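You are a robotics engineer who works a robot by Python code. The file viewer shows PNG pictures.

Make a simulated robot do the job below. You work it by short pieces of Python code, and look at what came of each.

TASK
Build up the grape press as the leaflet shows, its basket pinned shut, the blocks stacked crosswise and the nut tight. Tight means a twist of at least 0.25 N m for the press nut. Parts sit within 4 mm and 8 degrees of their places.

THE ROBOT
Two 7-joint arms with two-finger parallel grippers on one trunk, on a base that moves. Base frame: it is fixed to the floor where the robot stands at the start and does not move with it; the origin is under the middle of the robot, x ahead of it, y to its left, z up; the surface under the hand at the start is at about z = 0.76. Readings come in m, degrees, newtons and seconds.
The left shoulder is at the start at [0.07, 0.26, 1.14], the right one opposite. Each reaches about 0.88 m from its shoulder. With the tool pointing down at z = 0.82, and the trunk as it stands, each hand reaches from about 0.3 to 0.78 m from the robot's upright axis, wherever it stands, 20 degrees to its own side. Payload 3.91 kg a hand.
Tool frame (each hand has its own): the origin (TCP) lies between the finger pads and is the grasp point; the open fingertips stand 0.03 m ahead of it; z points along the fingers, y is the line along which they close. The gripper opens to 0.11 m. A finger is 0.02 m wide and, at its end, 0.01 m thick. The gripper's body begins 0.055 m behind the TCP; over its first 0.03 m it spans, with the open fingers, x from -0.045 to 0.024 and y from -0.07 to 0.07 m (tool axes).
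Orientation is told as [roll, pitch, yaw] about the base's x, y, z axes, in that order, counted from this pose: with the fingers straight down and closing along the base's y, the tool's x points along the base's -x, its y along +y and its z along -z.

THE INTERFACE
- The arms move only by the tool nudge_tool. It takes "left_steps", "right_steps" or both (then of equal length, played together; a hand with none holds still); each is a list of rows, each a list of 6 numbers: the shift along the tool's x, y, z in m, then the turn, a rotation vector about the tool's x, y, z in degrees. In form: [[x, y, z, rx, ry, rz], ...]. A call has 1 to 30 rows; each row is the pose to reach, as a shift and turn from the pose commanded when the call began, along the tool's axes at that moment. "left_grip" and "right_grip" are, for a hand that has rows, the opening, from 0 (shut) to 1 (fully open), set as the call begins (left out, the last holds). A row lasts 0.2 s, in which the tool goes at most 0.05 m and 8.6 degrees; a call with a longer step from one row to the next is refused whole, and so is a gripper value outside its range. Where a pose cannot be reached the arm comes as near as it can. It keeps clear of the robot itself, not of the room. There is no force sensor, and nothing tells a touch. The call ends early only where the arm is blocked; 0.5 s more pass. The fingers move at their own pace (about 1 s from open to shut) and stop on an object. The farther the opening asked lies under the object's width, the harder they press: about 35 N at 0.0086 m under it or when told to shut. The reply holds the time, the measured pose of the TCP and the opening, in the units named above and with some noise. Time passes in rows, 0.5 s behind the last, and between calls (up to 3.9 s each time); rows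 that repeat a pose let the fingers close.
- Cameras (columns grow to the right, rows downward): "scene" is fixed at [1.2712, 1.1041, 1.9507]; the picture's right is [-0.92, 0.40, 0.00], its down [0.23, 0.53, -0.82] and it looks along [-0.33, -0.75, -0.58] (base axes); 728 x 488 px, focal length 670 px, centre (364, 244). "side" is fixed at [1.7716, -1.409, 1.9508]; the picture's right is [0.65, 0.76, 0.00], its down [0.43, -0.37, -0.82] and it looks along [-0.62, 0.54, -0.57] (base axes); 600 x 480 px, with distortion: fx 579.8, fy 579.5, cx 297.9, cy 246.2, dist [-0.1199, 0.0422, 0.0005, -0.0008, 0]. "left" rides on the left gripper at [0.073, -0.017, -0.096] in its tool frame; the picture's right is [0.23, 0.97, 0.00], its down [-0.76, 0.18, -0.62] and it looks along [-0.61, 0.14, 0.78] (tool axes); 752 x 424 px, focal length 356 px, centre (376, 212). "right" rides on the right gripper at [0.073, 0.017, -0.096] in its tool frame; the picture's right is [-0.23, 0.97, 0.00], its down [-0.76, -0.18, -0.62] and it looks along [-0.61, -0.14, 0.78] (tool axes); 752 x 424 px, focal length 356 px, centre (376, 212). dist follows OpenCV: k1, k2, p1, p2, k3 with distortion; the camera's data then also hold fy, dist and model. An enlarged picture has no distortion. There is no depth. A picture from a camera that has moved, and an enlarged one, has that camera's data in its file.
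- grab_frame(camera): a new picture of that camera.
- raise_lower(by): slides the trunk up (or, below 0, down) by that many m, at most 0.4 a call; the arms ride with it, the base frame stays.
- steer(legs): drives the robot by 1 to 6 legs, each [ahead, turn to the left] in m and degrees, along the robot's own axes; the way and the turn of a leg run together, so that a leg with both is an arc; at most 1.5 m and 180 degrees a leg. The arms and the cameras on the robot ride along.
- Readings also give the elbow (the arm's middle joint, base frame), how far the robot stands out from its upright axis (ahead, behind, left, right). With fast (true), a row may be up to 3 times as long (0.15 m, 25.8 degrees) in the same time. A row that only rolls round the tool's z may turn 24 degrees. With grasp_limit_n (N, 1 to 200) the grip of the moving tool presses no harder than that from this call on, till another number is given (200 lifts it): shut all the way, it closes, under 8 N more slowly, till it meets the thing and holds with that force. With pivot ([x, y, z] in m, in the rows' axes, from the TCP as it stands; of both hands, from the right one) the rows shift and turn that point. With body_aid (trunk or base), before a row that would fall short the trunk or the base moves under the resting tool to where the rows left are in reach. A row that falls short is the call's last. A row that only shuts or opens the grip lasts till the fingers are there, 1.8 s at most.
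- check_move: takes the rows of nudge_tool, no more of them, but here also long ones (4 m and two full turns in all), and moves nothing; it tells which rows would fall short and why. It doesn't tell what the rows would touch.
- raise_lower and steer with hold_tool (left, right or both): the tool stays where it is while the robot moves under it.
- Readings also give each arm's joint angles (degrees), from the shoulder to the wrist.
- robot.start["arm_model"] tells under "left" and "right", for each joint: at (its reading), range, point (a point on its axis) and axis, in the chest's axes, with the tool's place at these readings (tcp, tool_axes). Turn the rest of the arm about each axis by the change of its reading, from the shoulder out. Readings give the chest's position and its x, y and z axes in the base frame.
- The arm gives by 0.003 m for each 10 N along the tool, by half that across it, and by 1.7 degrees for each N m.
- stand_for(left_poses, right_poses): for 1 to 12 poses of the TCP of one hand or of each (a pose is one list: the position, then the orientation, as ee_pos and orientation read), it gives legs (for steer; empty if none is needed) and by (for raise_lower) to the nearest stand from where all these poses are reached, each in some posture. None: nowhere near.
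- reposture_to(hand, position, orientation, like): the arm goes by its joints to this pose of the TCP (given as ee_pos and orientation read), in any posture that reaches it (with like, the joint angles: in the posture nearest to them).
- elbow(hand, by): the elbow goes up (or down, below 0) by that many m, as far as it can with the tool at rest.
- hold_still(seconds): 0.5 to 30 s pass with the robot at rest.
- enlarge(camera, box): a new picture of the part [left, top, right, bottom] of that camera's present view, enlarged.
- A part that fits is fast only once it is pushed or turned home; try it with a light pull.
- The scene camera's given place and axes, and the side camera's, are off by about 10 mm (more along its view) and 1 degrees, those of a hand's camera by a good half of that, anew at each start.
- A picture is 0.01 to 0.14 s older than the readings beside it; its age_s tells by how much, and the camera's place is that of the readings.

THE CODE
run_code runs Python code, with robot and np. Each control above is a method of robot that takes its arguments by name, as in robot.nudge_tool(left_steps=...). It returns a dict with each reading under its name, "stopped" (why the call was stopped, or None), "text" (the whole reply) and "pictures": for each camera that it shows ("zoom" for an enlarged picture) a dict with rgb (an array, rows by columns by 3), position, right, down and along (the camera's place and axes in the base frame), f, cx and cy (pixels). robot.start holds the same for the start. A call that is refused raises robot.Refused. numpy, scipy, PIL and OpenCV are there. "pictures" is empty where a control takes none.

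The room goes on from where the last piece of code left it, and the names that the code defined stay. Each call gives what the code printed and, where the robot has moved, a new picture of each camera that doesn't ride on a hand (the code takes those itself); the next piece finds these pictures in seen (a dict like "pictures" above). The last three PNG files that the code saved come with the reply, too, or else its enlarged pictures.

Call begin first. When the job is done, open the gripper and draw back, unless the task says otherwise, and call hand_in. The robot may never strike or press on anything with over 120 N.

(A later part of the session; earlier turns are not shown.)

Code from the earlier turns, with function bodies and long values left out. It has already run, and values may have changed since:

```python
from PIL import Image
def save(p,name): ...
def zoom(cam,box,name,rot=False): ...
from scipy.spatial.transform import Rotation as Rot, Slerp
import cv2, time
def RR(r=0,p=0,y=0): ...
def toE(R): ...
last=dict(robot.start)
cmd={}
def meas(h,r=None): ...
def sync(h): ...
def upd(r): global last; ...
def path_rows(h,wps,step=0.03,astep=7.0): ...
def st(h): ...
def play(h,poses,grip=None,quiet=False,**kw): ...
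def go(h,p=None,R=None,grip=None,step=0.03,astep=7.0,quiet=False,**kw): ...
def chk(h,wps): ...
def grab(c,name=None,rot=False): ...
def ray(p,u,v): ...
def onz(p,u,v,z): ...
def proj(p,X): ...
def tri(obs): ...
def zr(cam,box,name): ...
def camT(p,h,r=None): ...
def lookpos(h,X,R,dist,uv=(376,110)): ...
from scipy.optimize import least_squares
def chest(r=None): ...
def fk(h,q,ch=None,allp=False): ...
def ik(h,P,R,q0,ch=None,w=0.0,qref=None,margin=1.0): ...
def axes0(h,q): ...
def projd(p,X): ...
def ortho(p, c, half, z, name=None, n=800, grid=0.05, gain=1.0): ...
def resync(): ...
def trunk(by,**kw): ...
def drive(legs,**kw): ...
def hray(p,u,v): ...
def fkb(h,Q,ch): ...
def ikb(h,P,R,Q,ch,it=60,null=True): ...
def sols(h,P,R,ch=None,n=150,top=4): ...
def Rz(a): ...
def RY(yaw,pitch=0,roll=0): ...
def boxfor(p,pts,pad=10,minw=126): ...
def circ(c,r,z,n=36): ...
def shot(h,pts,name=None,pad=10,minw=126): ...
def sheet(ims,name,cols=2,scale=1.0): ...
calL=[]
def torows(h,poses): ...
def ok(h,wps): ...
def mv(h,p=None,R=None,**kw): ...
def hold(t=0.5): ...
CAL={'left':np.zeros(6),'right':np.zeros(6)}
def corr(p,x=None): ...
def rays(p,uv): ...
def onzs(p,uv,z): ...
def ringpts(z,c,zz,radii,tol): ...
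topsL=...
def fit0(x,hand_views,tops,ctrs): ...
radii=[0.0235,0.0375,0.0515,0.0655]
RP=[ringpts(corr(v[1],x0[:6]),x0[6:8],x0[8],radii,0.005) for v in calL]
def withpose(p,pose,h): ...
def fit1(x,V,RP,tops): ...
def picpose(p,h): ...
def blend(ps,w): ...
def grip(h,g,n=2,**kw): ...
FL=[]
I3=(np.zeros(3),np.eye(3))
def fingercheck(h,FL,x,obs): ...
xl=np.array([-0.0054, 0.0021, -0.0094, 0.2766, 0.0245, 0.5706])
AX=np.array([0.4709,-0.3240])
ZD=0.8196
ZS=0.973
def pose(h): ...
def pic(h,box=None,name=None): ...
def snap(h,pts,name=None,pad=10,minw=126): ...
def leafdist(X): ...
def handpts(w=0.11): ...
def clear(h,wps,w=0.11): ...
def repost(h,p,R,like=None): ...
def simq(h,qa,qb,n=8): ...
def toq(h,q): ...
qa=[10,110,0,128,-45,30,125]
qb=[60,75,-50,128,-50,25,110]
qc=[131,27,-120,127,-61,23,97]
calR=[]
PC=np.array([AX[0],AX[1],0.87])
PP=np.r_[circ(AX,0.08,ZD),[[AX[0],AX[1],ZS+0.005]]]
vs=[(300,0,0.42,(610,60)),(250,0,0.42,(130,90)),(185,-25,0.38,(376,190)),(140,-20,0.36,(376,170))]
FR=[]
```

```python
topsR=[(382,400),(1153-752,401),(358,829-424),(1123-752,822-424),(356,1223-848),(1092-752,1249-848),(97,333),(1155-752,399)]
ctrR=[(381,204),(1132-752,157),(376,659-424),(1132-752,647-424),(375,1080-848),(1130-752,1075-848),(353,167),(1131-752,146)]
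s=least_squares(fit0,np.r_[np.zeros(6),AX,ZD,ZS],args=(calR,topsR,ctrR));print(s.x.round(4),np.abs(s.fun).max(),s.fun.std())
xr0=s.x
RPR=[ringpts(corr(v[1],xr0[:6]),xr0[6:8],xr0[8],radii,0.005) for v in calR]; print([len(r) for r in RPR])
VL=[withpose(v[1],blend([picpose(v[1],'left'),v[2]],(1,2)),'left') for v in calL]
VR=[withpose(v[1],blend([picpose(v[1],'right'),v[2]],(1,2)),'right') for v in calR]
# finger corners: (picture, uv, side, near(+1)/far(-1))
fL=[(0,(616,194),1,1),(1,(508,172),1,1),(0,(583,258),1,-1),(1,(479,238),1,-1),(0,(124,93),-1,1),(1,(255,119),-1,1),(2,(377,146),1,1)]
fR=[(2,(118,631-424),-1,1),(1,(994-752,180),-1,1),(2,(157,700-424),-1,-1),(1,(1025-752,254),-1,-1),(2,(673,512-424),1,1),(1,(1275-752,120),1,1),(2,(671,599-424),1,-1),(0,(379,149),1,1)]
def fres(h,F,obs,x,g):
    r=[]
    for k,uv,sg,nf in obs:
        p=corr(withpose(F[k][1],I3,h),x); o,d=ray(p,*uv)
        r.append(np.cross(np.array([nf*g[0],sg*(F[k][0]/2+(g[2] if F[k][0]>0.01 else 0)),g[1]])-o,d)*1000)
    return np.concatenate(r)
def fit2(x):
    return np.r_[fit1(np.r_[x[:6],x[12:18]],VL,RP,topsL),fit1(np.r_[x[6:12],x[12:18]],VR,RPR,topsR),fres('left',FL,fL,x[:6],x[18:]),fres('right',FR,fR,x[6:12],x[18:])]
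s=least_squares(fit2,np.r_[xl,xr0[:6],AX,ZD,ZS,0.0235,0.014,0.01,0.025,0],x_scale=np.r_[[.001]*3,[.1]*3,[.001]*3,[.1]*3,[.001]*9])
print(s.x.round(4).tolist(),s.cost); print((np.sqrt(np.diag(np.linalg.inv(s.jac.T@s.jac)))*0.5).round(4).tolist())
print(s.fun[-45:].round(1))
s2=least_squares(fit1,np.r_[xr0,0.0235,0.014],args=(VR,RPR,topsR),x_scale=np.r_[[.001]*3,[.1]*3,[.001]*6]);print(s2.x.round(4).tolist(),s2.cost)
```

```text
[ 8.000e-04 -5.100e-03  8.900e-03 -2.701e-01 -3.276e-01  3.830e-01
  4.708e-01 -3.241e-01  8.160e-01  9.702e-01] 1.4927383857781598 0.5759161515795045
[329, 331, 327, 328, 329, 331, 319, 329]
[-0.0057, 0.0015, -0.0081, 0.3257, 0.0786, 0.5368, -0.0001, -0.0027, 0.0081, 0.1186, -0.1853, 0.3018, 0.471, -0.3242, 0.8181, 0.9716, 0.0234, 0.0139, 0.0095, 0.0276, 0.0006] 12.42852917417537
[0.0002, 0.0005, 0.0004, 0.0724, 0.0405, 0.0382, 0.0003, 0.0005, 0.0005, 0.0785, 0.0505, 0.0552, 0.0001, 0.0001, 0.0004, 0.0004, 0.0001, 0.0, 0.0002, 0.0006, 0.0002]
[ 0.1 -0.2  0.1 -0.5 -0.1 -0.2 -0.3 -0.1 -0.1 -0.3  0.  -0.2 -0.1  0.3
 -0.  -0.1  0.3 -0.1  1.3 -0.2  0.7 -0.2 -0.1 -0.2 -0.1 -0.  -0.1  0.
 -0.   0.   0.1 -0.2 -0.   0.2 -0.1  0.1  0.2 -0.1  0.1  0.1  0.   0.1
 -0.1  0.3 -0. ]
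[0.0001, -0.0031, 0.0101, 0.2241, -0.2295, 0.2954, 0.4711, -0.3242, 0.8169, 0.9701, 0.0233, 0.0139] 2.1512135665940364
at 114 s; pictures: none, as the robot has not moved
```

```python
XC=s.x.copy(); CAL['left']=XC[:6]; CAL['right']=XC[6:12]; AX=XC[12:14]; ZD=XC[14]; ZS=XC[15]
cl=[corr(v,CAL['left']) for v in VL]; cr=[corr(v,CAL['right']) for v in VR]
# spout tips (top outer corners of its two walls)
a=tri([(cl[1],1486-752,72),(cr[0],727,159),(cr[3],800-752,731-424)]); b=tri([(cl[1],1485-752,163),(cr[3],846-752,803-424),(cr[4],3,938-848)])
print(a,b); m=(a[0]+b[0])/2; print('spout dir',np.degrees(np.arctan2(m[1]-AX[1],m[0]-AX[0])),np.linalg.norm(m[:2]-AX))
BA=np.array([0.57,-0.655,0.80])
R=RY(100,10); p=lookpos('right',BA,R,0.33,(376,120)); print(p,clear('right',[(p,R)]))
mv('right',p,R); hold()
A1=pic('right',name='a.png'); A1z=snap('right',np.r_[circ(BA,0.11,0.76),circ(BA,0.11,0.85)],'b.png')
```

```text
(array([ 0.28591214, -0.3466914 ,  0.75913592]), [0.006, 0.0014, 0.006]) (array([ 0.33624607, -0.34687185,  0.87190974]), [0.0029, 0.0064, 0.0046])
spout dir -171.95154855149622 0.16153265424481722
[ 0.56062911 -0.6783276   1.01234544] [0.251 0.266 0.17 ]
right pos [0.5614, -0.6787, 1.0127] ori [0.0, 9.7, 99.9] w 0.1099 q [100.1, 38.5, -121.8, 131.4, -75.2, -10.5, 89.3] t 115.7
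at 116 s; pictures: scene, side, a.png, b.png
```

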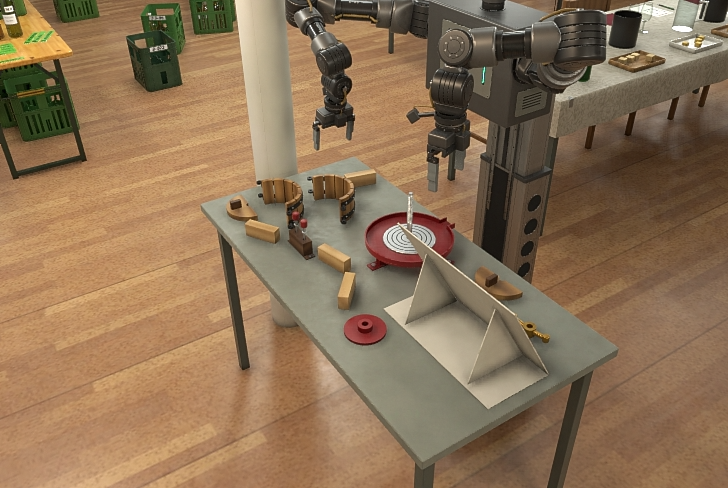

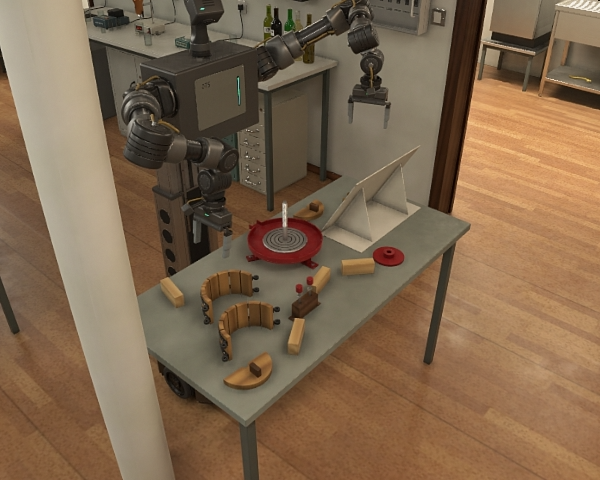

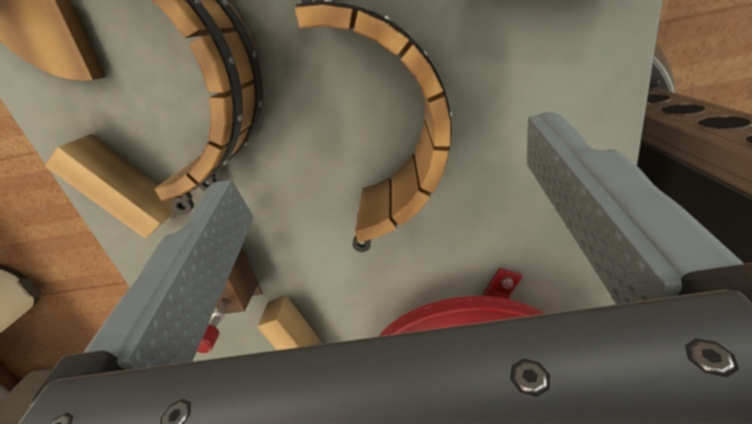

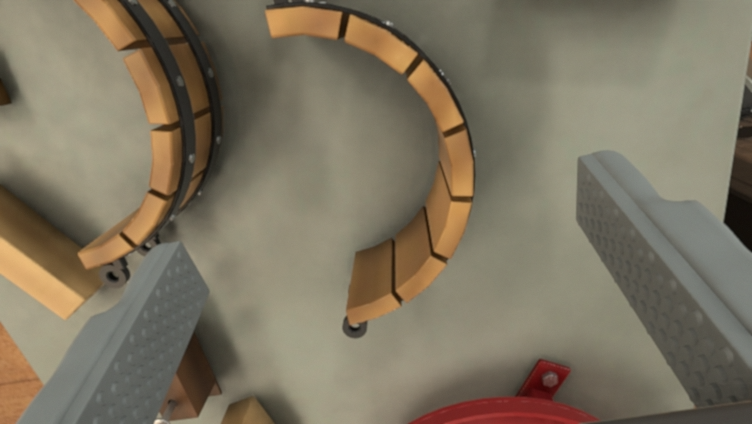

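```python
BV=[]
BA=np.array([0.58,-0.665,0.81])
for yaw,pit,dist,uv in [(140,0,0.33,(376,130)),(190,-10,0.33,(376,140)),(270,0,0.33,(376,140)),(330,-5,0.34,(376,140))]:
    R=RY(yaw,pit); p=lookpos('right',BA,R,dist,uv); p[2]=max(p[2],0.96)
    c=clear('right',[(p,R)]); print(p.round(3),c)
    if c.min()<0.035 or not ok('right',[(p,R)]): continue
    mv('right',p,R); hold(1.0)
    BV.append((pic('right'),snap('right',np.r_[circ(BA,0.10,0.76),circ(BA,0.10,0.85)],pad=0)))
sheet([b[1] for b in BV],'a.png')
sheet([ortho(cl[1],AX,0.18,0.835,n=700,grid=0.05),ortho(cr[3],AX,0.18,0.835,n=700,grid=0.05)],'b.png')
```

```text
[ 0.621 -0.719  1.012] [0.45  0.2   0.328]
right pos [0.6207, -0.7192, 1.01] ori [-0.3, -0.1, 140.2] w 0.1099 q [101.0, 51.7, -120.9, 117.0, -66.8, -3.8, 21.5] t 117.7
[ 0.688 -0.663  0.992] [0.426 0.217 0.323]
right pos [0.6873, -0.6622, 0.9921] ori [-0.3, -10.1, -169.7] w 0.1099 q [99.5, 33.0, -126.8, 91.6, -63.7, 15.7, -34.3] t 120.8
[ 0.597 -0.592  1.008] [0.34  0.272 0.221]
right pos [0.5966, -0.5908, 1.0076] ori [-0.2, -0.1, -89.8] w 0.1099 q [101.7, 30.4, -123.9, 120.6, -60.8, -4.7, -85.3] t 124.6
[ 0.506 -0.602  1.009] [0.335 0.358 0.204]
right pos [0.5056, -0.6011, 1.0099] ori [-0.2, -5.2, -29.8] w 0.1099 q [101.5, 23.4, -126.9, 141.7, -65.4, -19.9, -119.5] t 127.8
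at 129 s; pictures: scene, side, a.png, b.png
```

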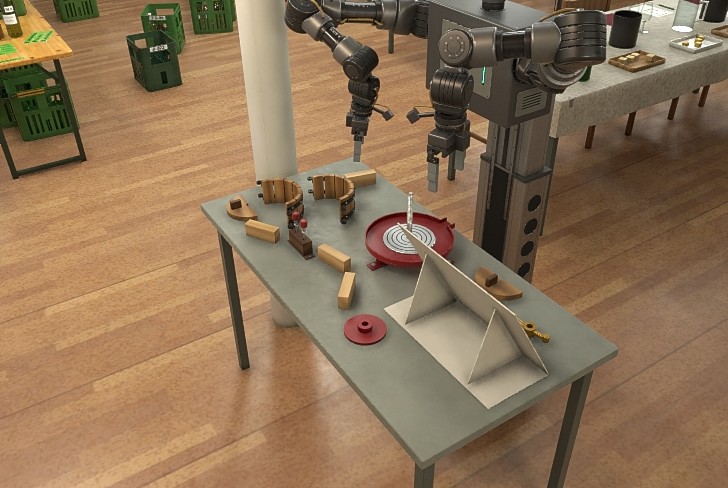

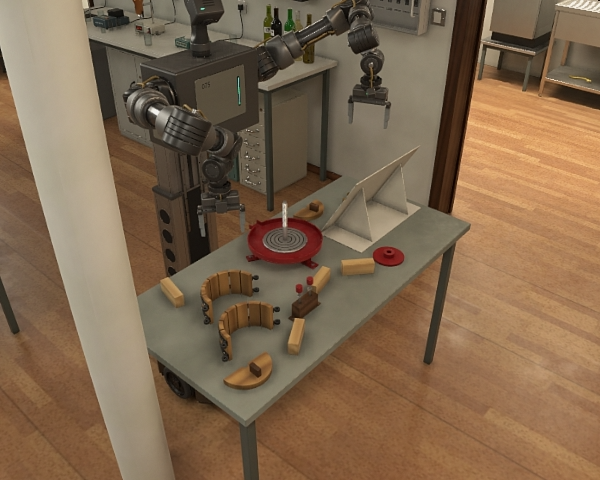

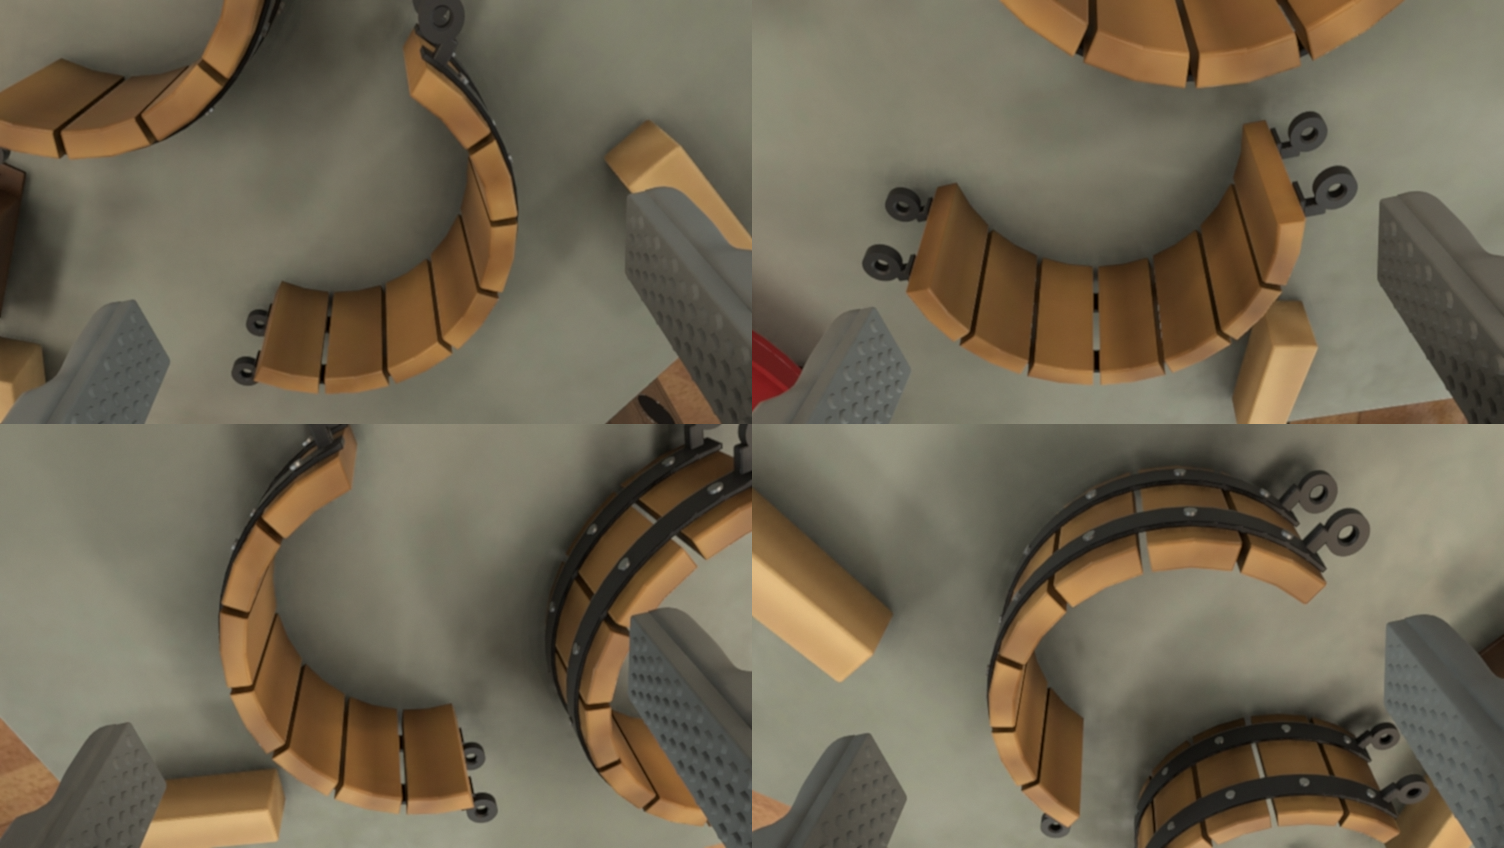

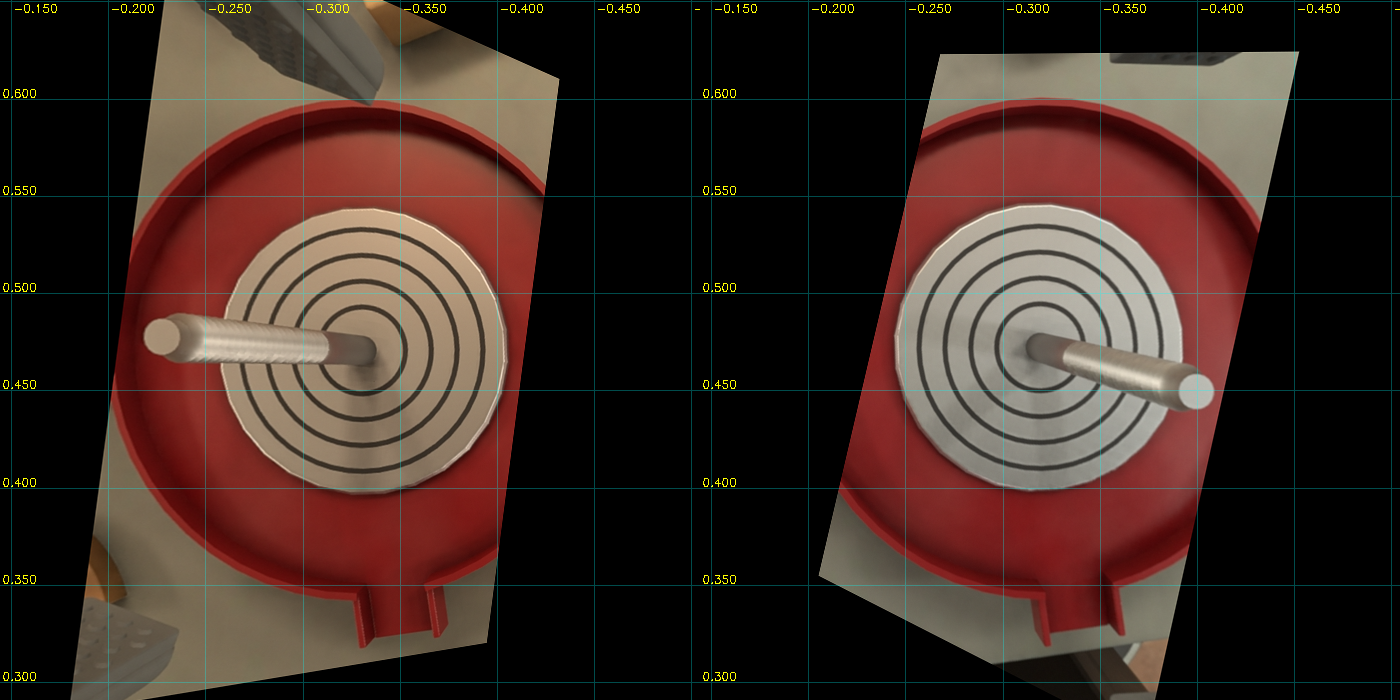

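```python
b=[x[1] for x in BV]
def T(name,*obs):
    X,e=tri(list(obs)); print(name,X.round(4),e); return X
pi_=T('+y top inner',(b[1],178,288),(b[2],350,64),(b[3],557,179))
po_=T('+y top outer',(b[1],155,293),(b[0],256,381),(b[2],340,28),(b[3],575,158))
mi_=T('-y top inner',(b[1],531,225),(b[0],412,96),(b[2],468,369))
mo_=T('-y top outer',(b[1],553,219),(b[0],425,60),(b[2],473,384),(b[3],323,403))
T('+y bot inner',(b[1],205,183),(b[0],282,281))
T('-y bot inner',(b[1],491,125),(b[2],452,280),(b[3],331,294))
e1=T('+y low eye',(b[1],151,204),(b[3],566,69),(b[0],258,323))
e2=T('+y up eye',(b[1],130,263),(b[3],596,109),(b[0],245,371))
e3=T('-y low eye',(b[1],557,131),(b[2],473,331))
e4=T('-y up eye',(b[1],584,187),(b[2],483,383),(b[0],441,17))
sheet([ortho(x,(0.575,-0.665),0.13,(pi_[2]+po_[2]+mi_[2]+mo_[2])/4,n=650,grid=0.02) for x in b],'a.png')
```

```text
+y top inner [ 0.5916 -0.5729  0.8505] [0.0002, 0.0003, 0.0001]
+y top outer [ 0.5891 -0.5616  0.8498] [0.0005, 0.0021, 0.0021, 0.0009]
-y top inner [ 0.6134 -0.7323  0.8513] [0.0007, 0.0012, 0.0008]
-y top outer [ 0.6164 -0.7429  0.8508] [0.001, 0.0021, 0.0011, 0.0023]
+y bot inner [ 0.5892 -0.5711  0.7575] [0.0002, 0.0002]
-y bot inner [ 0.6137 -0.732   0.7616] [0.0011, 0.001, 0.0012]
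+y low eye [ 0.5899 -0.5455  0.7771] [0.0011, 0.0009, 0.0006]
+y up eye [ 0.5898 -0.5453  0.8271] [0.001, 0.0007, 0.0004]
-y low eye [ 0.6215 -0.7579  0.7864] [0.0006, 0.0006]
-y up eye [ 0.6199 -0.7586  0.8352] [0.0003, 0.0013, 0.0017]
at 129 s; pictures: a.png
```

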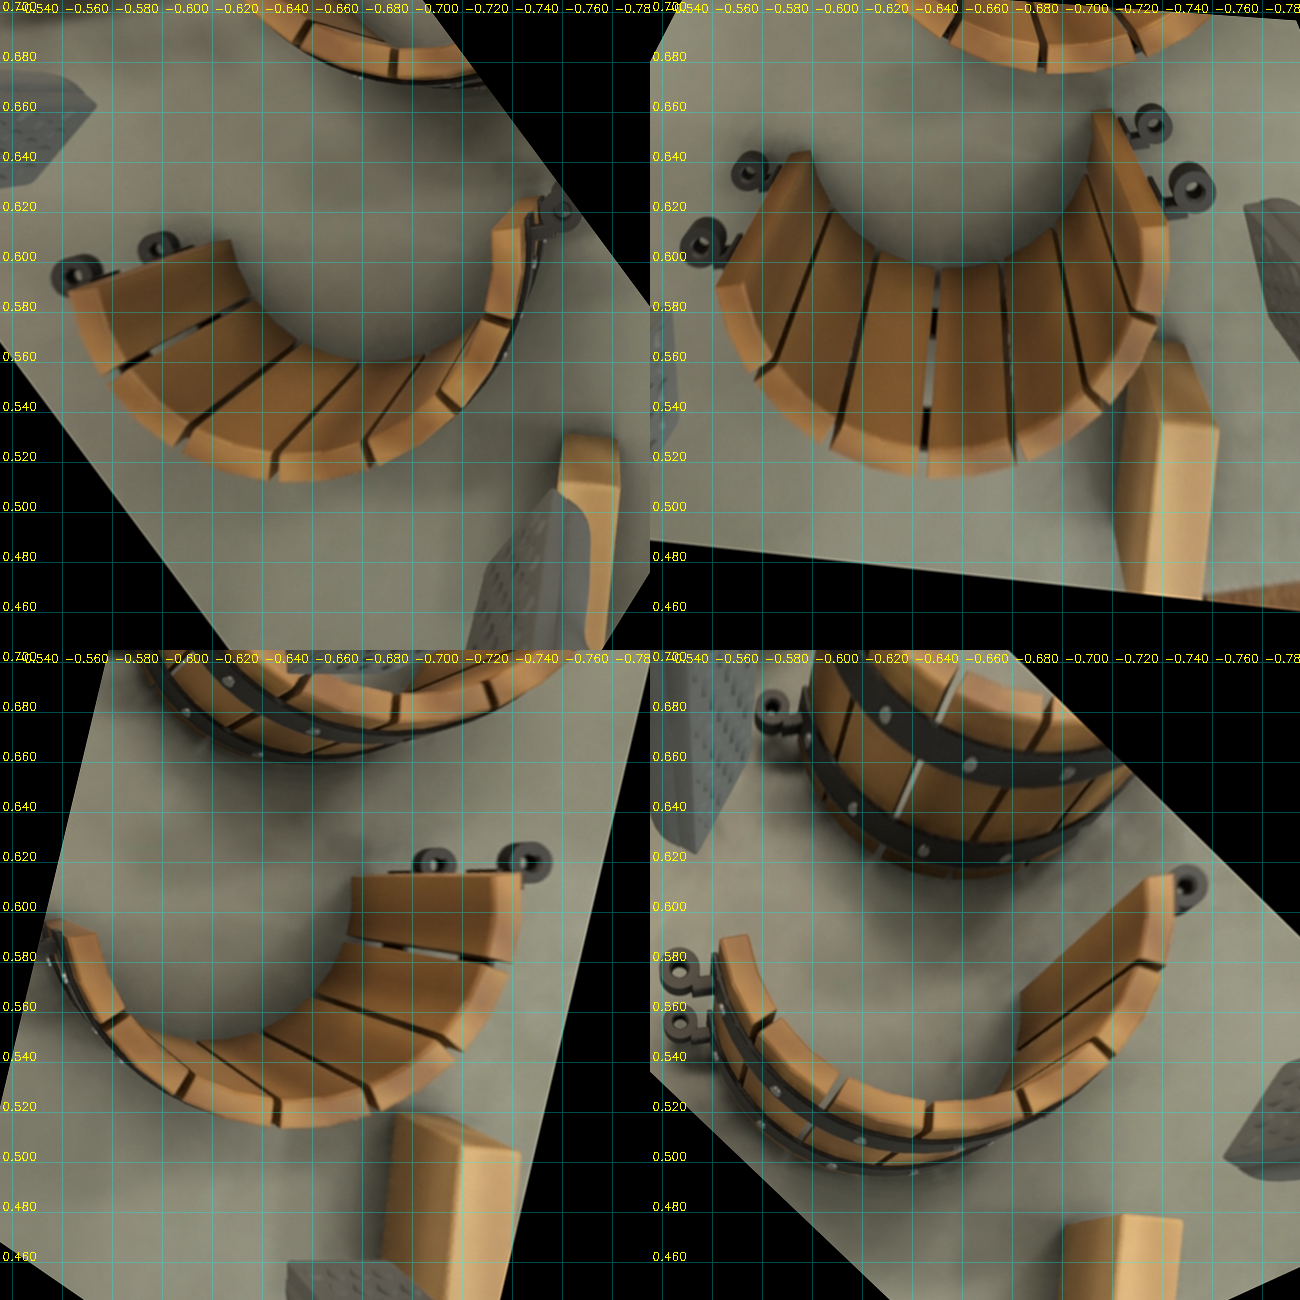

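```python
BB=np.array([0.74,-0.68,0.81]); BW=[]
for yaw,pit,dist,uv in [(330,-5,0.34,(376,140)),(270,0,0.34,(376,130)),(190,10,0.32,(376,110)),(110,0,0.34,(376,130))]:
    R=RY(yaw,pit); p=lookpos('right',BB,R,dist,uv); p[2]=max(p[2],0.97)
    c=clear('right',[(p,R)]); print(p.round(3),c)
    if c.min()<0.035 or not ok('right',[(p,R)]): continue
    mv('right',p,R); hold(1.0)
    BW.append((pic('right'),snap('right',np.r_[circ(BB,0.11,0.76),circ(BB,0.11,0.85)],pad=0)))
sheet([b[1] for b in BW],'a.png')
sheet([ortho(x[1],(0.74,-0.68),0.13,0.8505,n=650,grid=0.02) for x in BW],'b.png')
```

```text
[ 0.666 -0.617  1.009] [0.368 0.308 0.218]
right pos [0.6672, -0.6196, 1.0084] ori [-0.3, -5.0, -29.9] w 0.1099 q [103.3, 31.2, -126.0, 109.5, -61.3, -3.0, -155.9] t 130.3
[ 0.756 -0.61   1.021] [0.358 0.31  0.269]
right pos [0.7558, -0.6092, 1.0204] ori [0.2, 0.1, -90.2] w 0.1099 q [98.3, 27.6, -118.7, 82.3, -66.1, 10.5, -115.7] t 133.5
[ 0.753 -0.689  1.015] [0.381 0.238 0.344]
right pos [0.7508, -0.6896, 1.0148] ori [-0.1, 10.2, -170.1] w 0.1099 q [93.4, 44.5, -107.8, 93.8, -67.5, -6.1, -42.2] t 137.5
[ 0.749 -0.751  1.021] [0.466 0.166 0.378]
right pos [0.749, -0.7522, 1.0209] ori [0.3, -0.1, 109.9] w 0.1099 q [95.2, 45.2, -111.5, 82.0, -73.0, 6.2, 26.1] t 141.4
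at 142 s; pictures: scene, side, a.png, b.png
```

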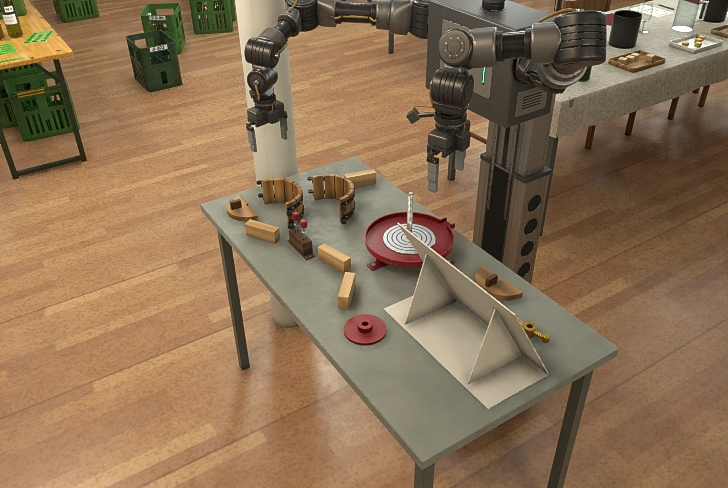

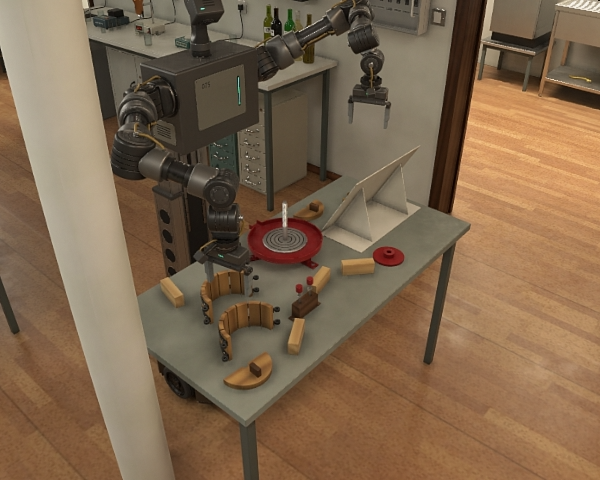

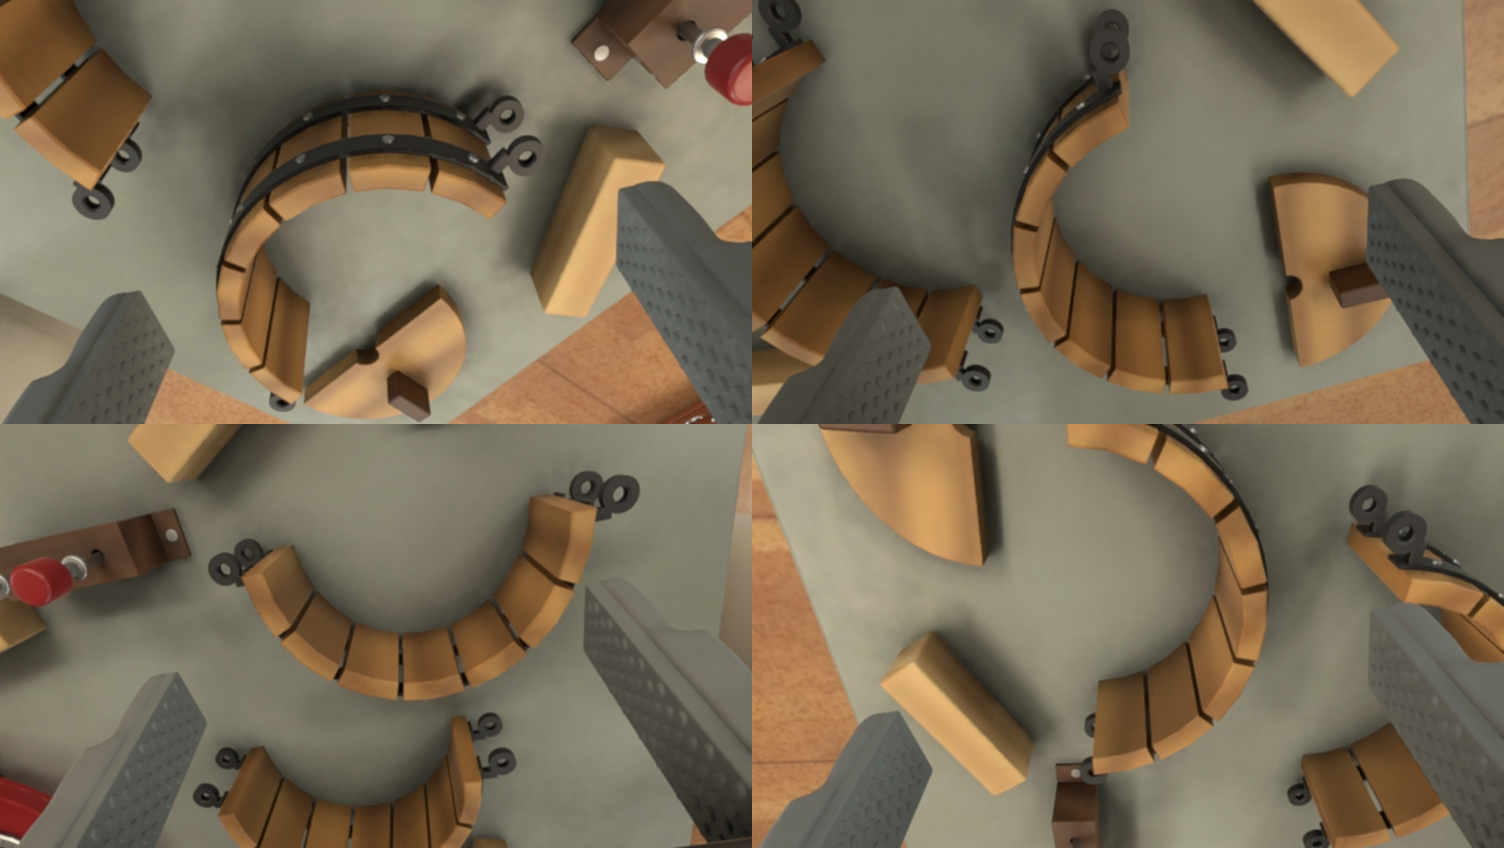

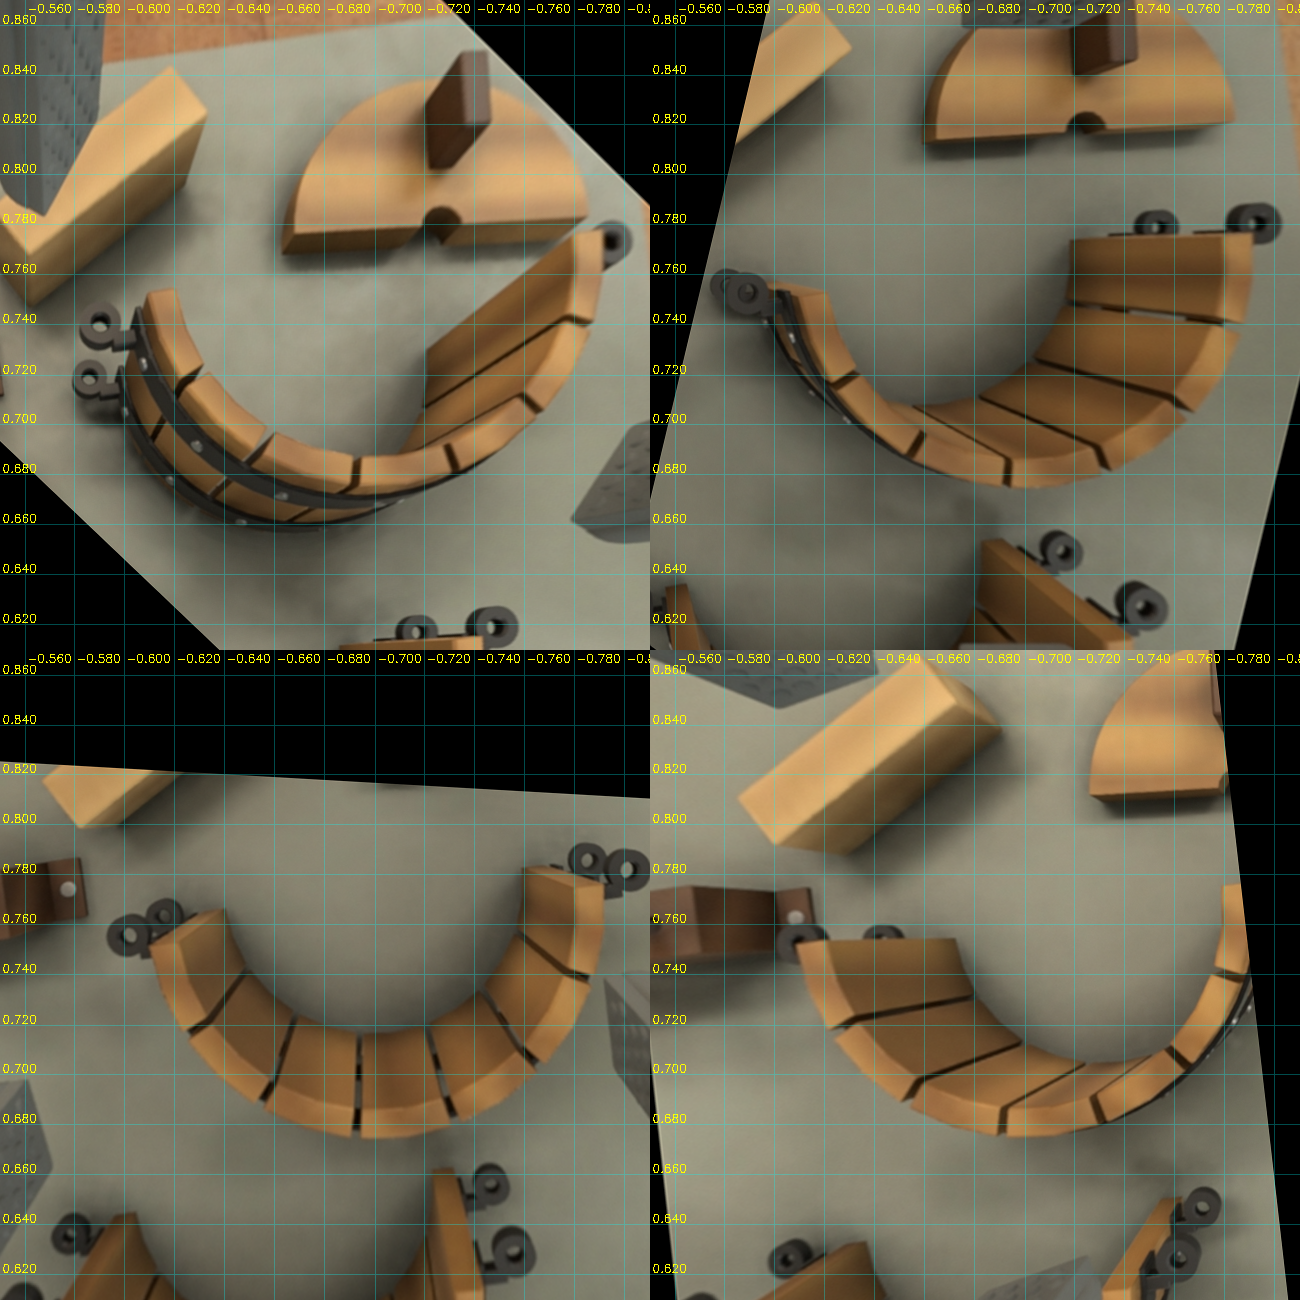

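```python
w=[x[1] for x in BW]
f1=T('+y low',(w[0],507,114),(w[2],249,128))
f2=T('+y up',(w[0],526,155),(w[2],225,145),(w[1],357,48))
f3=T('-y low',(w[1],474,339),(w[2],587,63))
f4=T('-y up',(w[1],484,387),(w[2],621,69))
T('A -y low',(w[0],127,155),(w[1],238,331),(w[2],490,300),(w[3],615,79),(b[1],557,131),(b[2],473,331))
T('A -y up',(w[0],93,202),(w[1],225,378),(w[2],502,337),(w[3],653,105),(b[1],584,187),(b[2],483,383))
T('A +y low',(w[2],227,334),(w[3],547,370),(b[1],151,204),(b[3],566,69))
T('A +y up',(w[2],206,372),(b[1],130,263),(b[3],596,109))
ZT=0.7605
def half_model(c,yaw,zb):
    # apex toward -u ; u=(cos,sin), v=(-sin,cos)
    Rm=Rz(yaw); L=[]
    th=np.radians(np.linspace(91,269,60))
    for r in (0.080,0.092): L.append(np.c_[r*np.cos(th),r*np.sin(th),np.full(60,0.09)])
    L.append(np.c_[0.08*np.cos(th),0.08*np.sin(th),np.zeros(60)])
    for v,z in [(0.1075,0.0165),(0.1075,0.0665),(-0.1075,0.025),(-0.1075,0.075)]:
        for r in (0.0042,0.0095): k=circ((0,v),r,z,24); L.append(np.r_[k,k[:1]])
    return [l@Rm.T+[c[0],c[1],zb] for l in L]
def draw(p,lines,col=(0,255,0),im=None):
    im=p['rgb'].copy() if im is None else im
    for l in lines:
        uv=projd(p,l)
        if np.abs(uv).max()>5000: continue
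        cv2.polylines(im,[np.round((uv-0.5)*16).astype(np.int32)],False,col,1,cv2.LINE_AA,4)
    return im
cA=((e1+e2+e3+e4)/4)[:2]; d=(e1+e2-e3-e4); yA=np.degrees(np.arctan2(-d[0],d[1]))
cB=((f1+f2+f3+f4)/4)[:2]; d=(f1+f2-f3-f4); yB=np.degrees(np.arctan2(-d[0],d[1])); print(cA,yA,cB,yB,np.linalg.norm(d[:2])/4)
M=half_model(cA,yA,ZT)+half_model(cB,yB,ZT)
sheet([draw(x,M) for x in [b[1],b[3],w[0],w[2]]],'a.png')
```

```text
+y low [ 0.7524 -0.5929  0.7759] [0.0007, 0.0007]
+y up [ 0.7516 -0.5924  0.8267] [0.0007, 0.0008, 0.0008]
-y low [ 0.7819 -0.8081  0.7823] [0.0012, 0.0012]
-y up [ 0.7817 -0.8086  0.8329] [0.0008, 0.0008]
A -y low [ 0.6206 -0.7581  0.7858] [0.0012, 0.0014, 0.0008, 0.0007, 0.0005, 0.0013]
A -y up [ 0.62   -0.7589  0.8353] [0.0003, 0.0005, 0.0006, 0.0009, 0.0004, 0.0013]
A +y low [ 0.5899 -0.5456  0.7772] [0.0004, 0.0002, 0.0012, 0.0008]
A +y up [ 0.5897 -0.5455  0.8276] [0.0006, 0.0012, 0.0007]
[ 0.60525408 -0.6518314 ] 8.25114539254902 [ 0.76688636 -0.70050058] 7.858662073486698 0.10886753497705115
at 142 s; pictures: a.png
```

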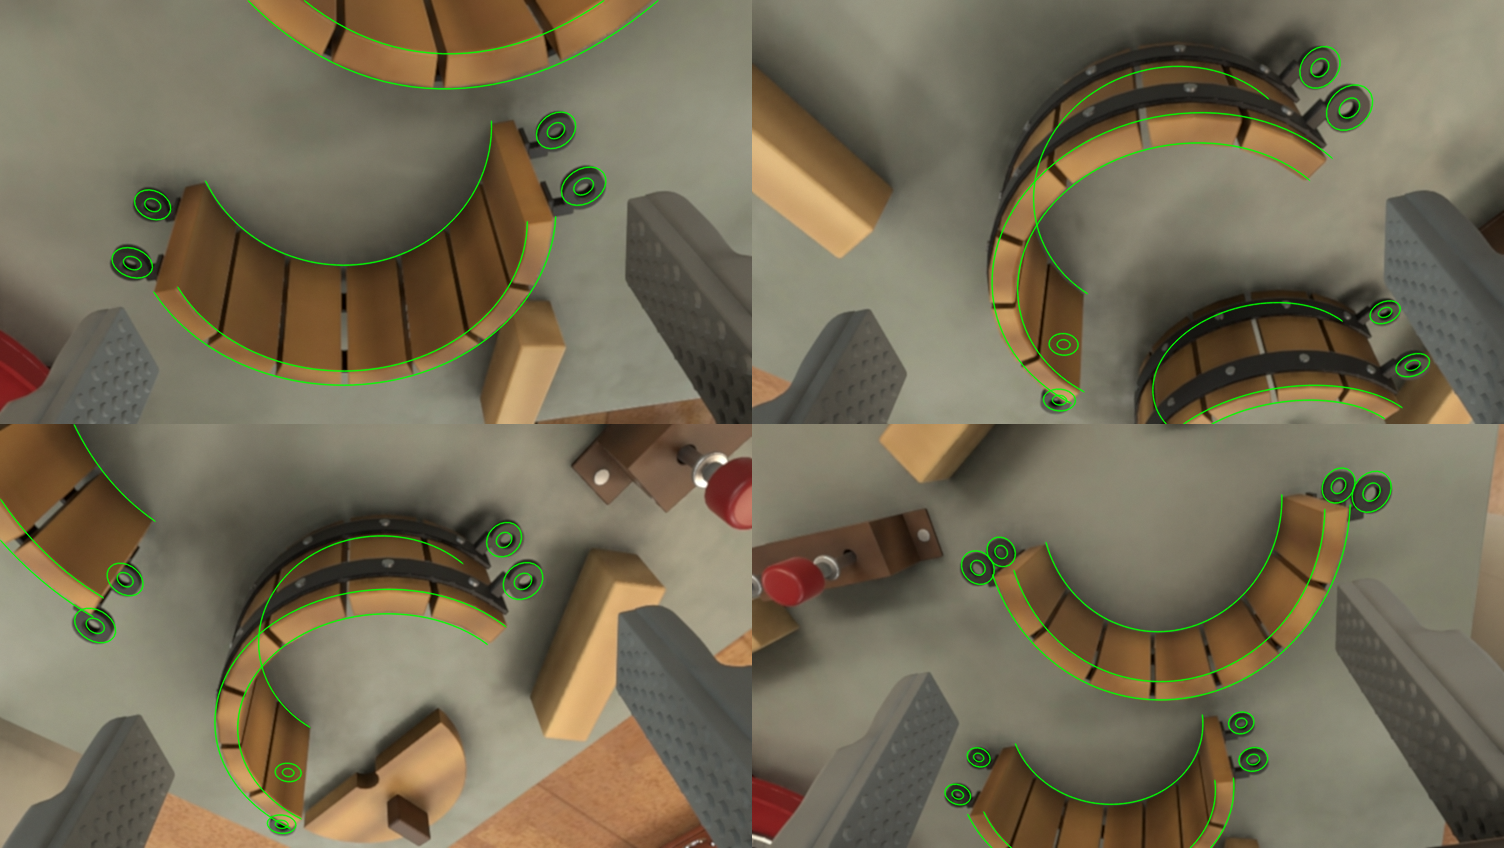

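```python
def U(y): return np.array([np.cos(np.radians(y)),np.sin(np.radians(y))])
def P3(xy,z): return np.array([xy[0],xy[1],z])
gA=cA-0.087*U(yA); RA=RY(yA+90)
print(ok('right',[(P3(gA,0.95),RA),(P3(gA,0.843),RA),(P3(gA,1.05),RA),(P3(AX-0.095*U(8.5),1.05),RY(98.5)),(P3(AX-0.087*U(8.5),0.89),RY(98.5))]))
mv('right',P3(gA,0.98),RA,grip=0.42)
mv('right',P3(gA,0.89),RA,step=0.02); hold()
p=pic('right'); Image.fromarray(draw(p,M)).save('a.png')
```

```text
CHECK: right hand would fall short: row 9, 10 (row 9: joint 3, 4 at its end (1 is at the shoulder); short by 0.053 m and 0.0 degrees; another posture of the arm reaches the last pose; with body_aid the robot looks for a place from which the rows are in reach)
False
right pos [0.5179, -0.6649, 0.9817] ori [-0.3, 0.3, 98.2] w 0.0457 q [88.1, 45.6, -113.8, 136.1, -73.1, -18.9, 88.7] t 144.7
right pos [0.5189, -0.6675, 0.8895] ori [0.0, 0.3, 98.3] w 0.0457 q [75.8, 44.5, -116.3, 123.8, -64.2, -28.1, 75.9] t 146.1
at 147 s; pictures: scene, side, a.png
```

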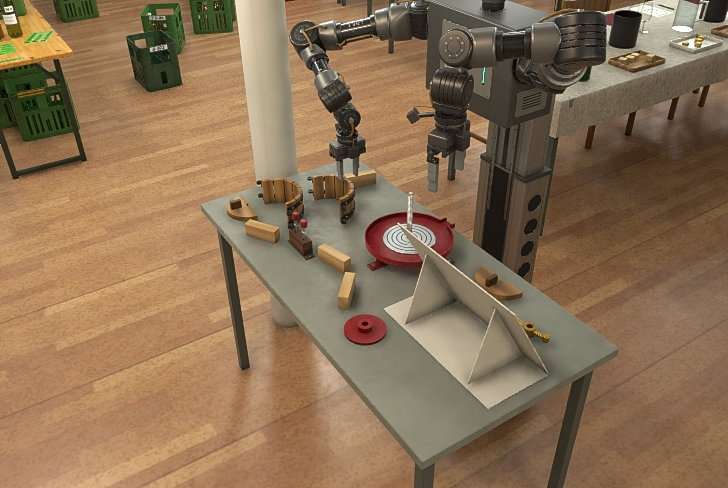

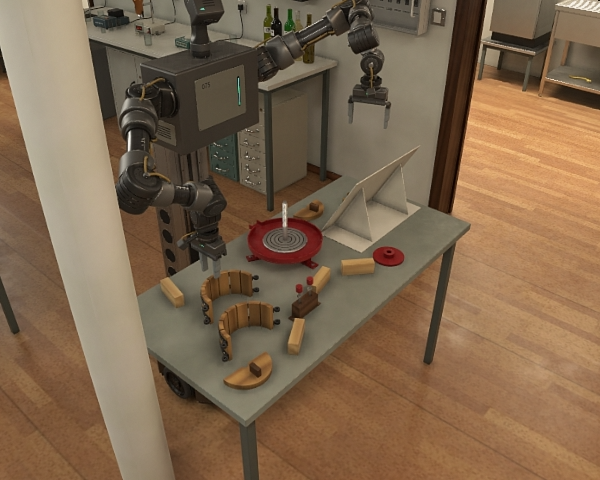

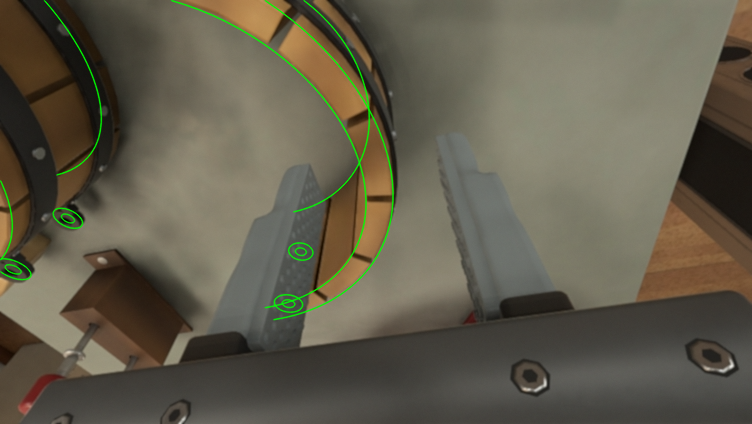

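```python
def est(h):
    p=robot.grab_frame(camera=h)['pictures'][h]
    return blend([picpose(p,h),meas(h)],(1,2))
def err(h,tp=None,tR=None):
    p,R=est(h); tp=cmd[h][0] if tp is None else tp; tR=cmd[h][1] if tR is None else tR
    e=p-tp; ea=np.degrees(Rot.from_matrix(R@tR.T).as_rotvec())
    print('  err mm',(e*1000).round(1),'deg',ea.round(2),'w',last[h+'_gripper_width']); return e,ea
err('right')
mv('right',P3(gA,0.843),RA,step=0.01); hold(); err('right')
print(grip('right',0.0,6)); hold(); err('right')
p=pic('right'); Image.fromarray(draw(p,M)).save('a.png')
YP=8.7
WA=[(P3(gA,1.0),RA),(P3((0.55,-0.60),1.075),RA),(P3((0.52,-0.45),1.075),RA),(P3(AX-0.06*U(YP),1.075),RA),(P3(AX-0.095*U(YP),1.07),RY(90+YP)),(P3(AX-0.095*U(YP),0.92),RY(90+YP)),(P3(AX-0.087*U(YP),0.89),RY(90+YP))]
print(ok('right',WA))
```

```text
err mm [-0.6 -2.1  0.2] deg [-0.15 -0.1   0.04] w 0.0457
right pos [0.5191, -0.6631, 0.8424] ori [-0.1, 0.3, 98.3] w 0.0457 q [69.7, 42.9, -117.4, 115.9, -57.5, -30.7, 68.4] t 148.0
  err mm [-0.6  1.3 -0.3] deg [-0.25 -0.13  0.02] w 0.0457
0.0121
  err mm [-0.3  1.4 -0.3] deg [-0.26 -0.04 -0.06] w 0.0121
True
at 151 s; pictures: scene, side, a.png
```

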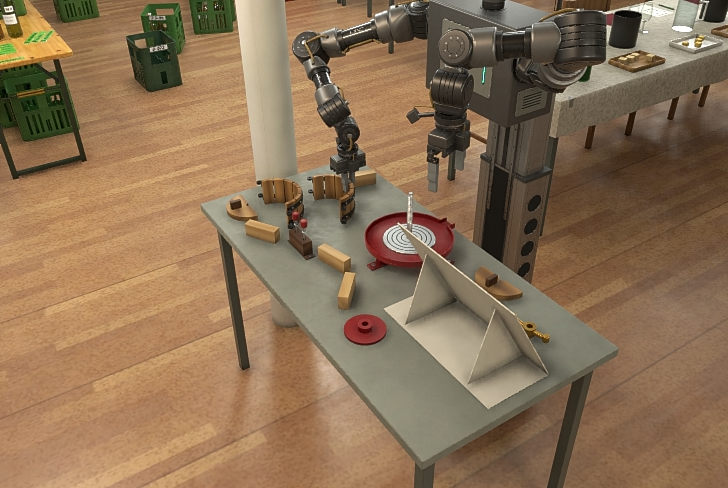

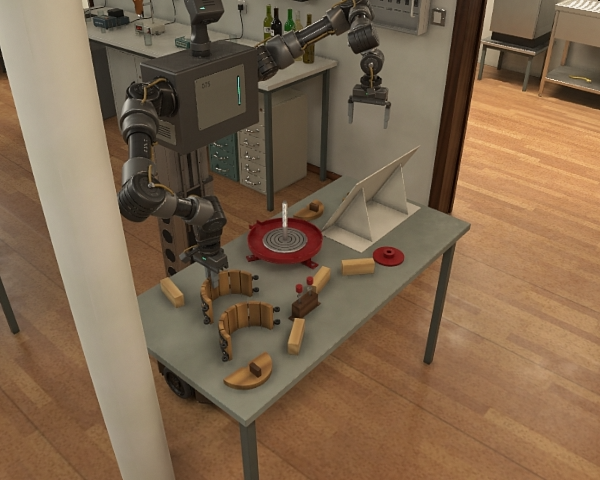

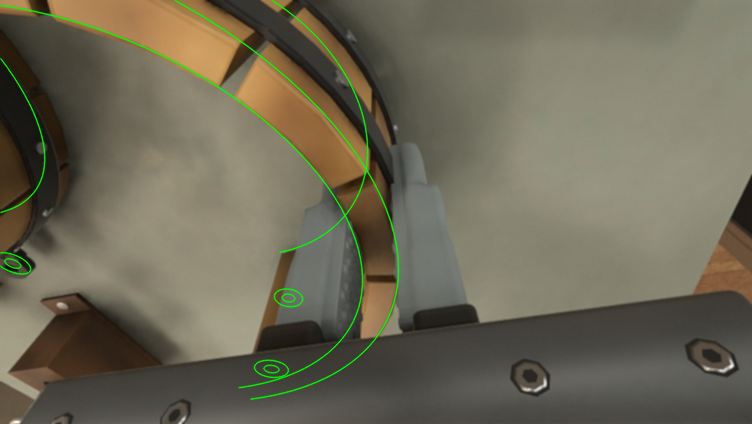

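```python
g0=pic('right'); GP=g0['pose']
def totool(lines,ps): return [(l-ps[0])@ps[1] for l in lines]
def fromtool(lines,ps): return [l@ps[1].T+ps[0] for l in lines]
HA=totool(half_model(cA+0.0005*U(yA+180),yA,ZT),GP)
mv('right',P3(gA,0.88),RA,step=0.01); hold(); err('right')
g1=pic('right')
sheet([draw(g0,fromtool(HA,g0['pose'])),draw(g1,fromtool(HA,g1['pose']))],'a.png')
zoom('side',[170,230,300,370],'b.png')
```

```text
right pos [0.5171, -0.6646, 0.8806] ori [0.1, 0.3, 98.3] w 0.012 q [74.2, 44.1, -116.3, 122.0, -62.9, -28.7, 74.3] t 152.4
  err mm [-1.9  0.2  0.1] deg [-0.28  0.07  0.04] w 0.012
at 153 s; pictures: scene, side, a.png, b.png
```

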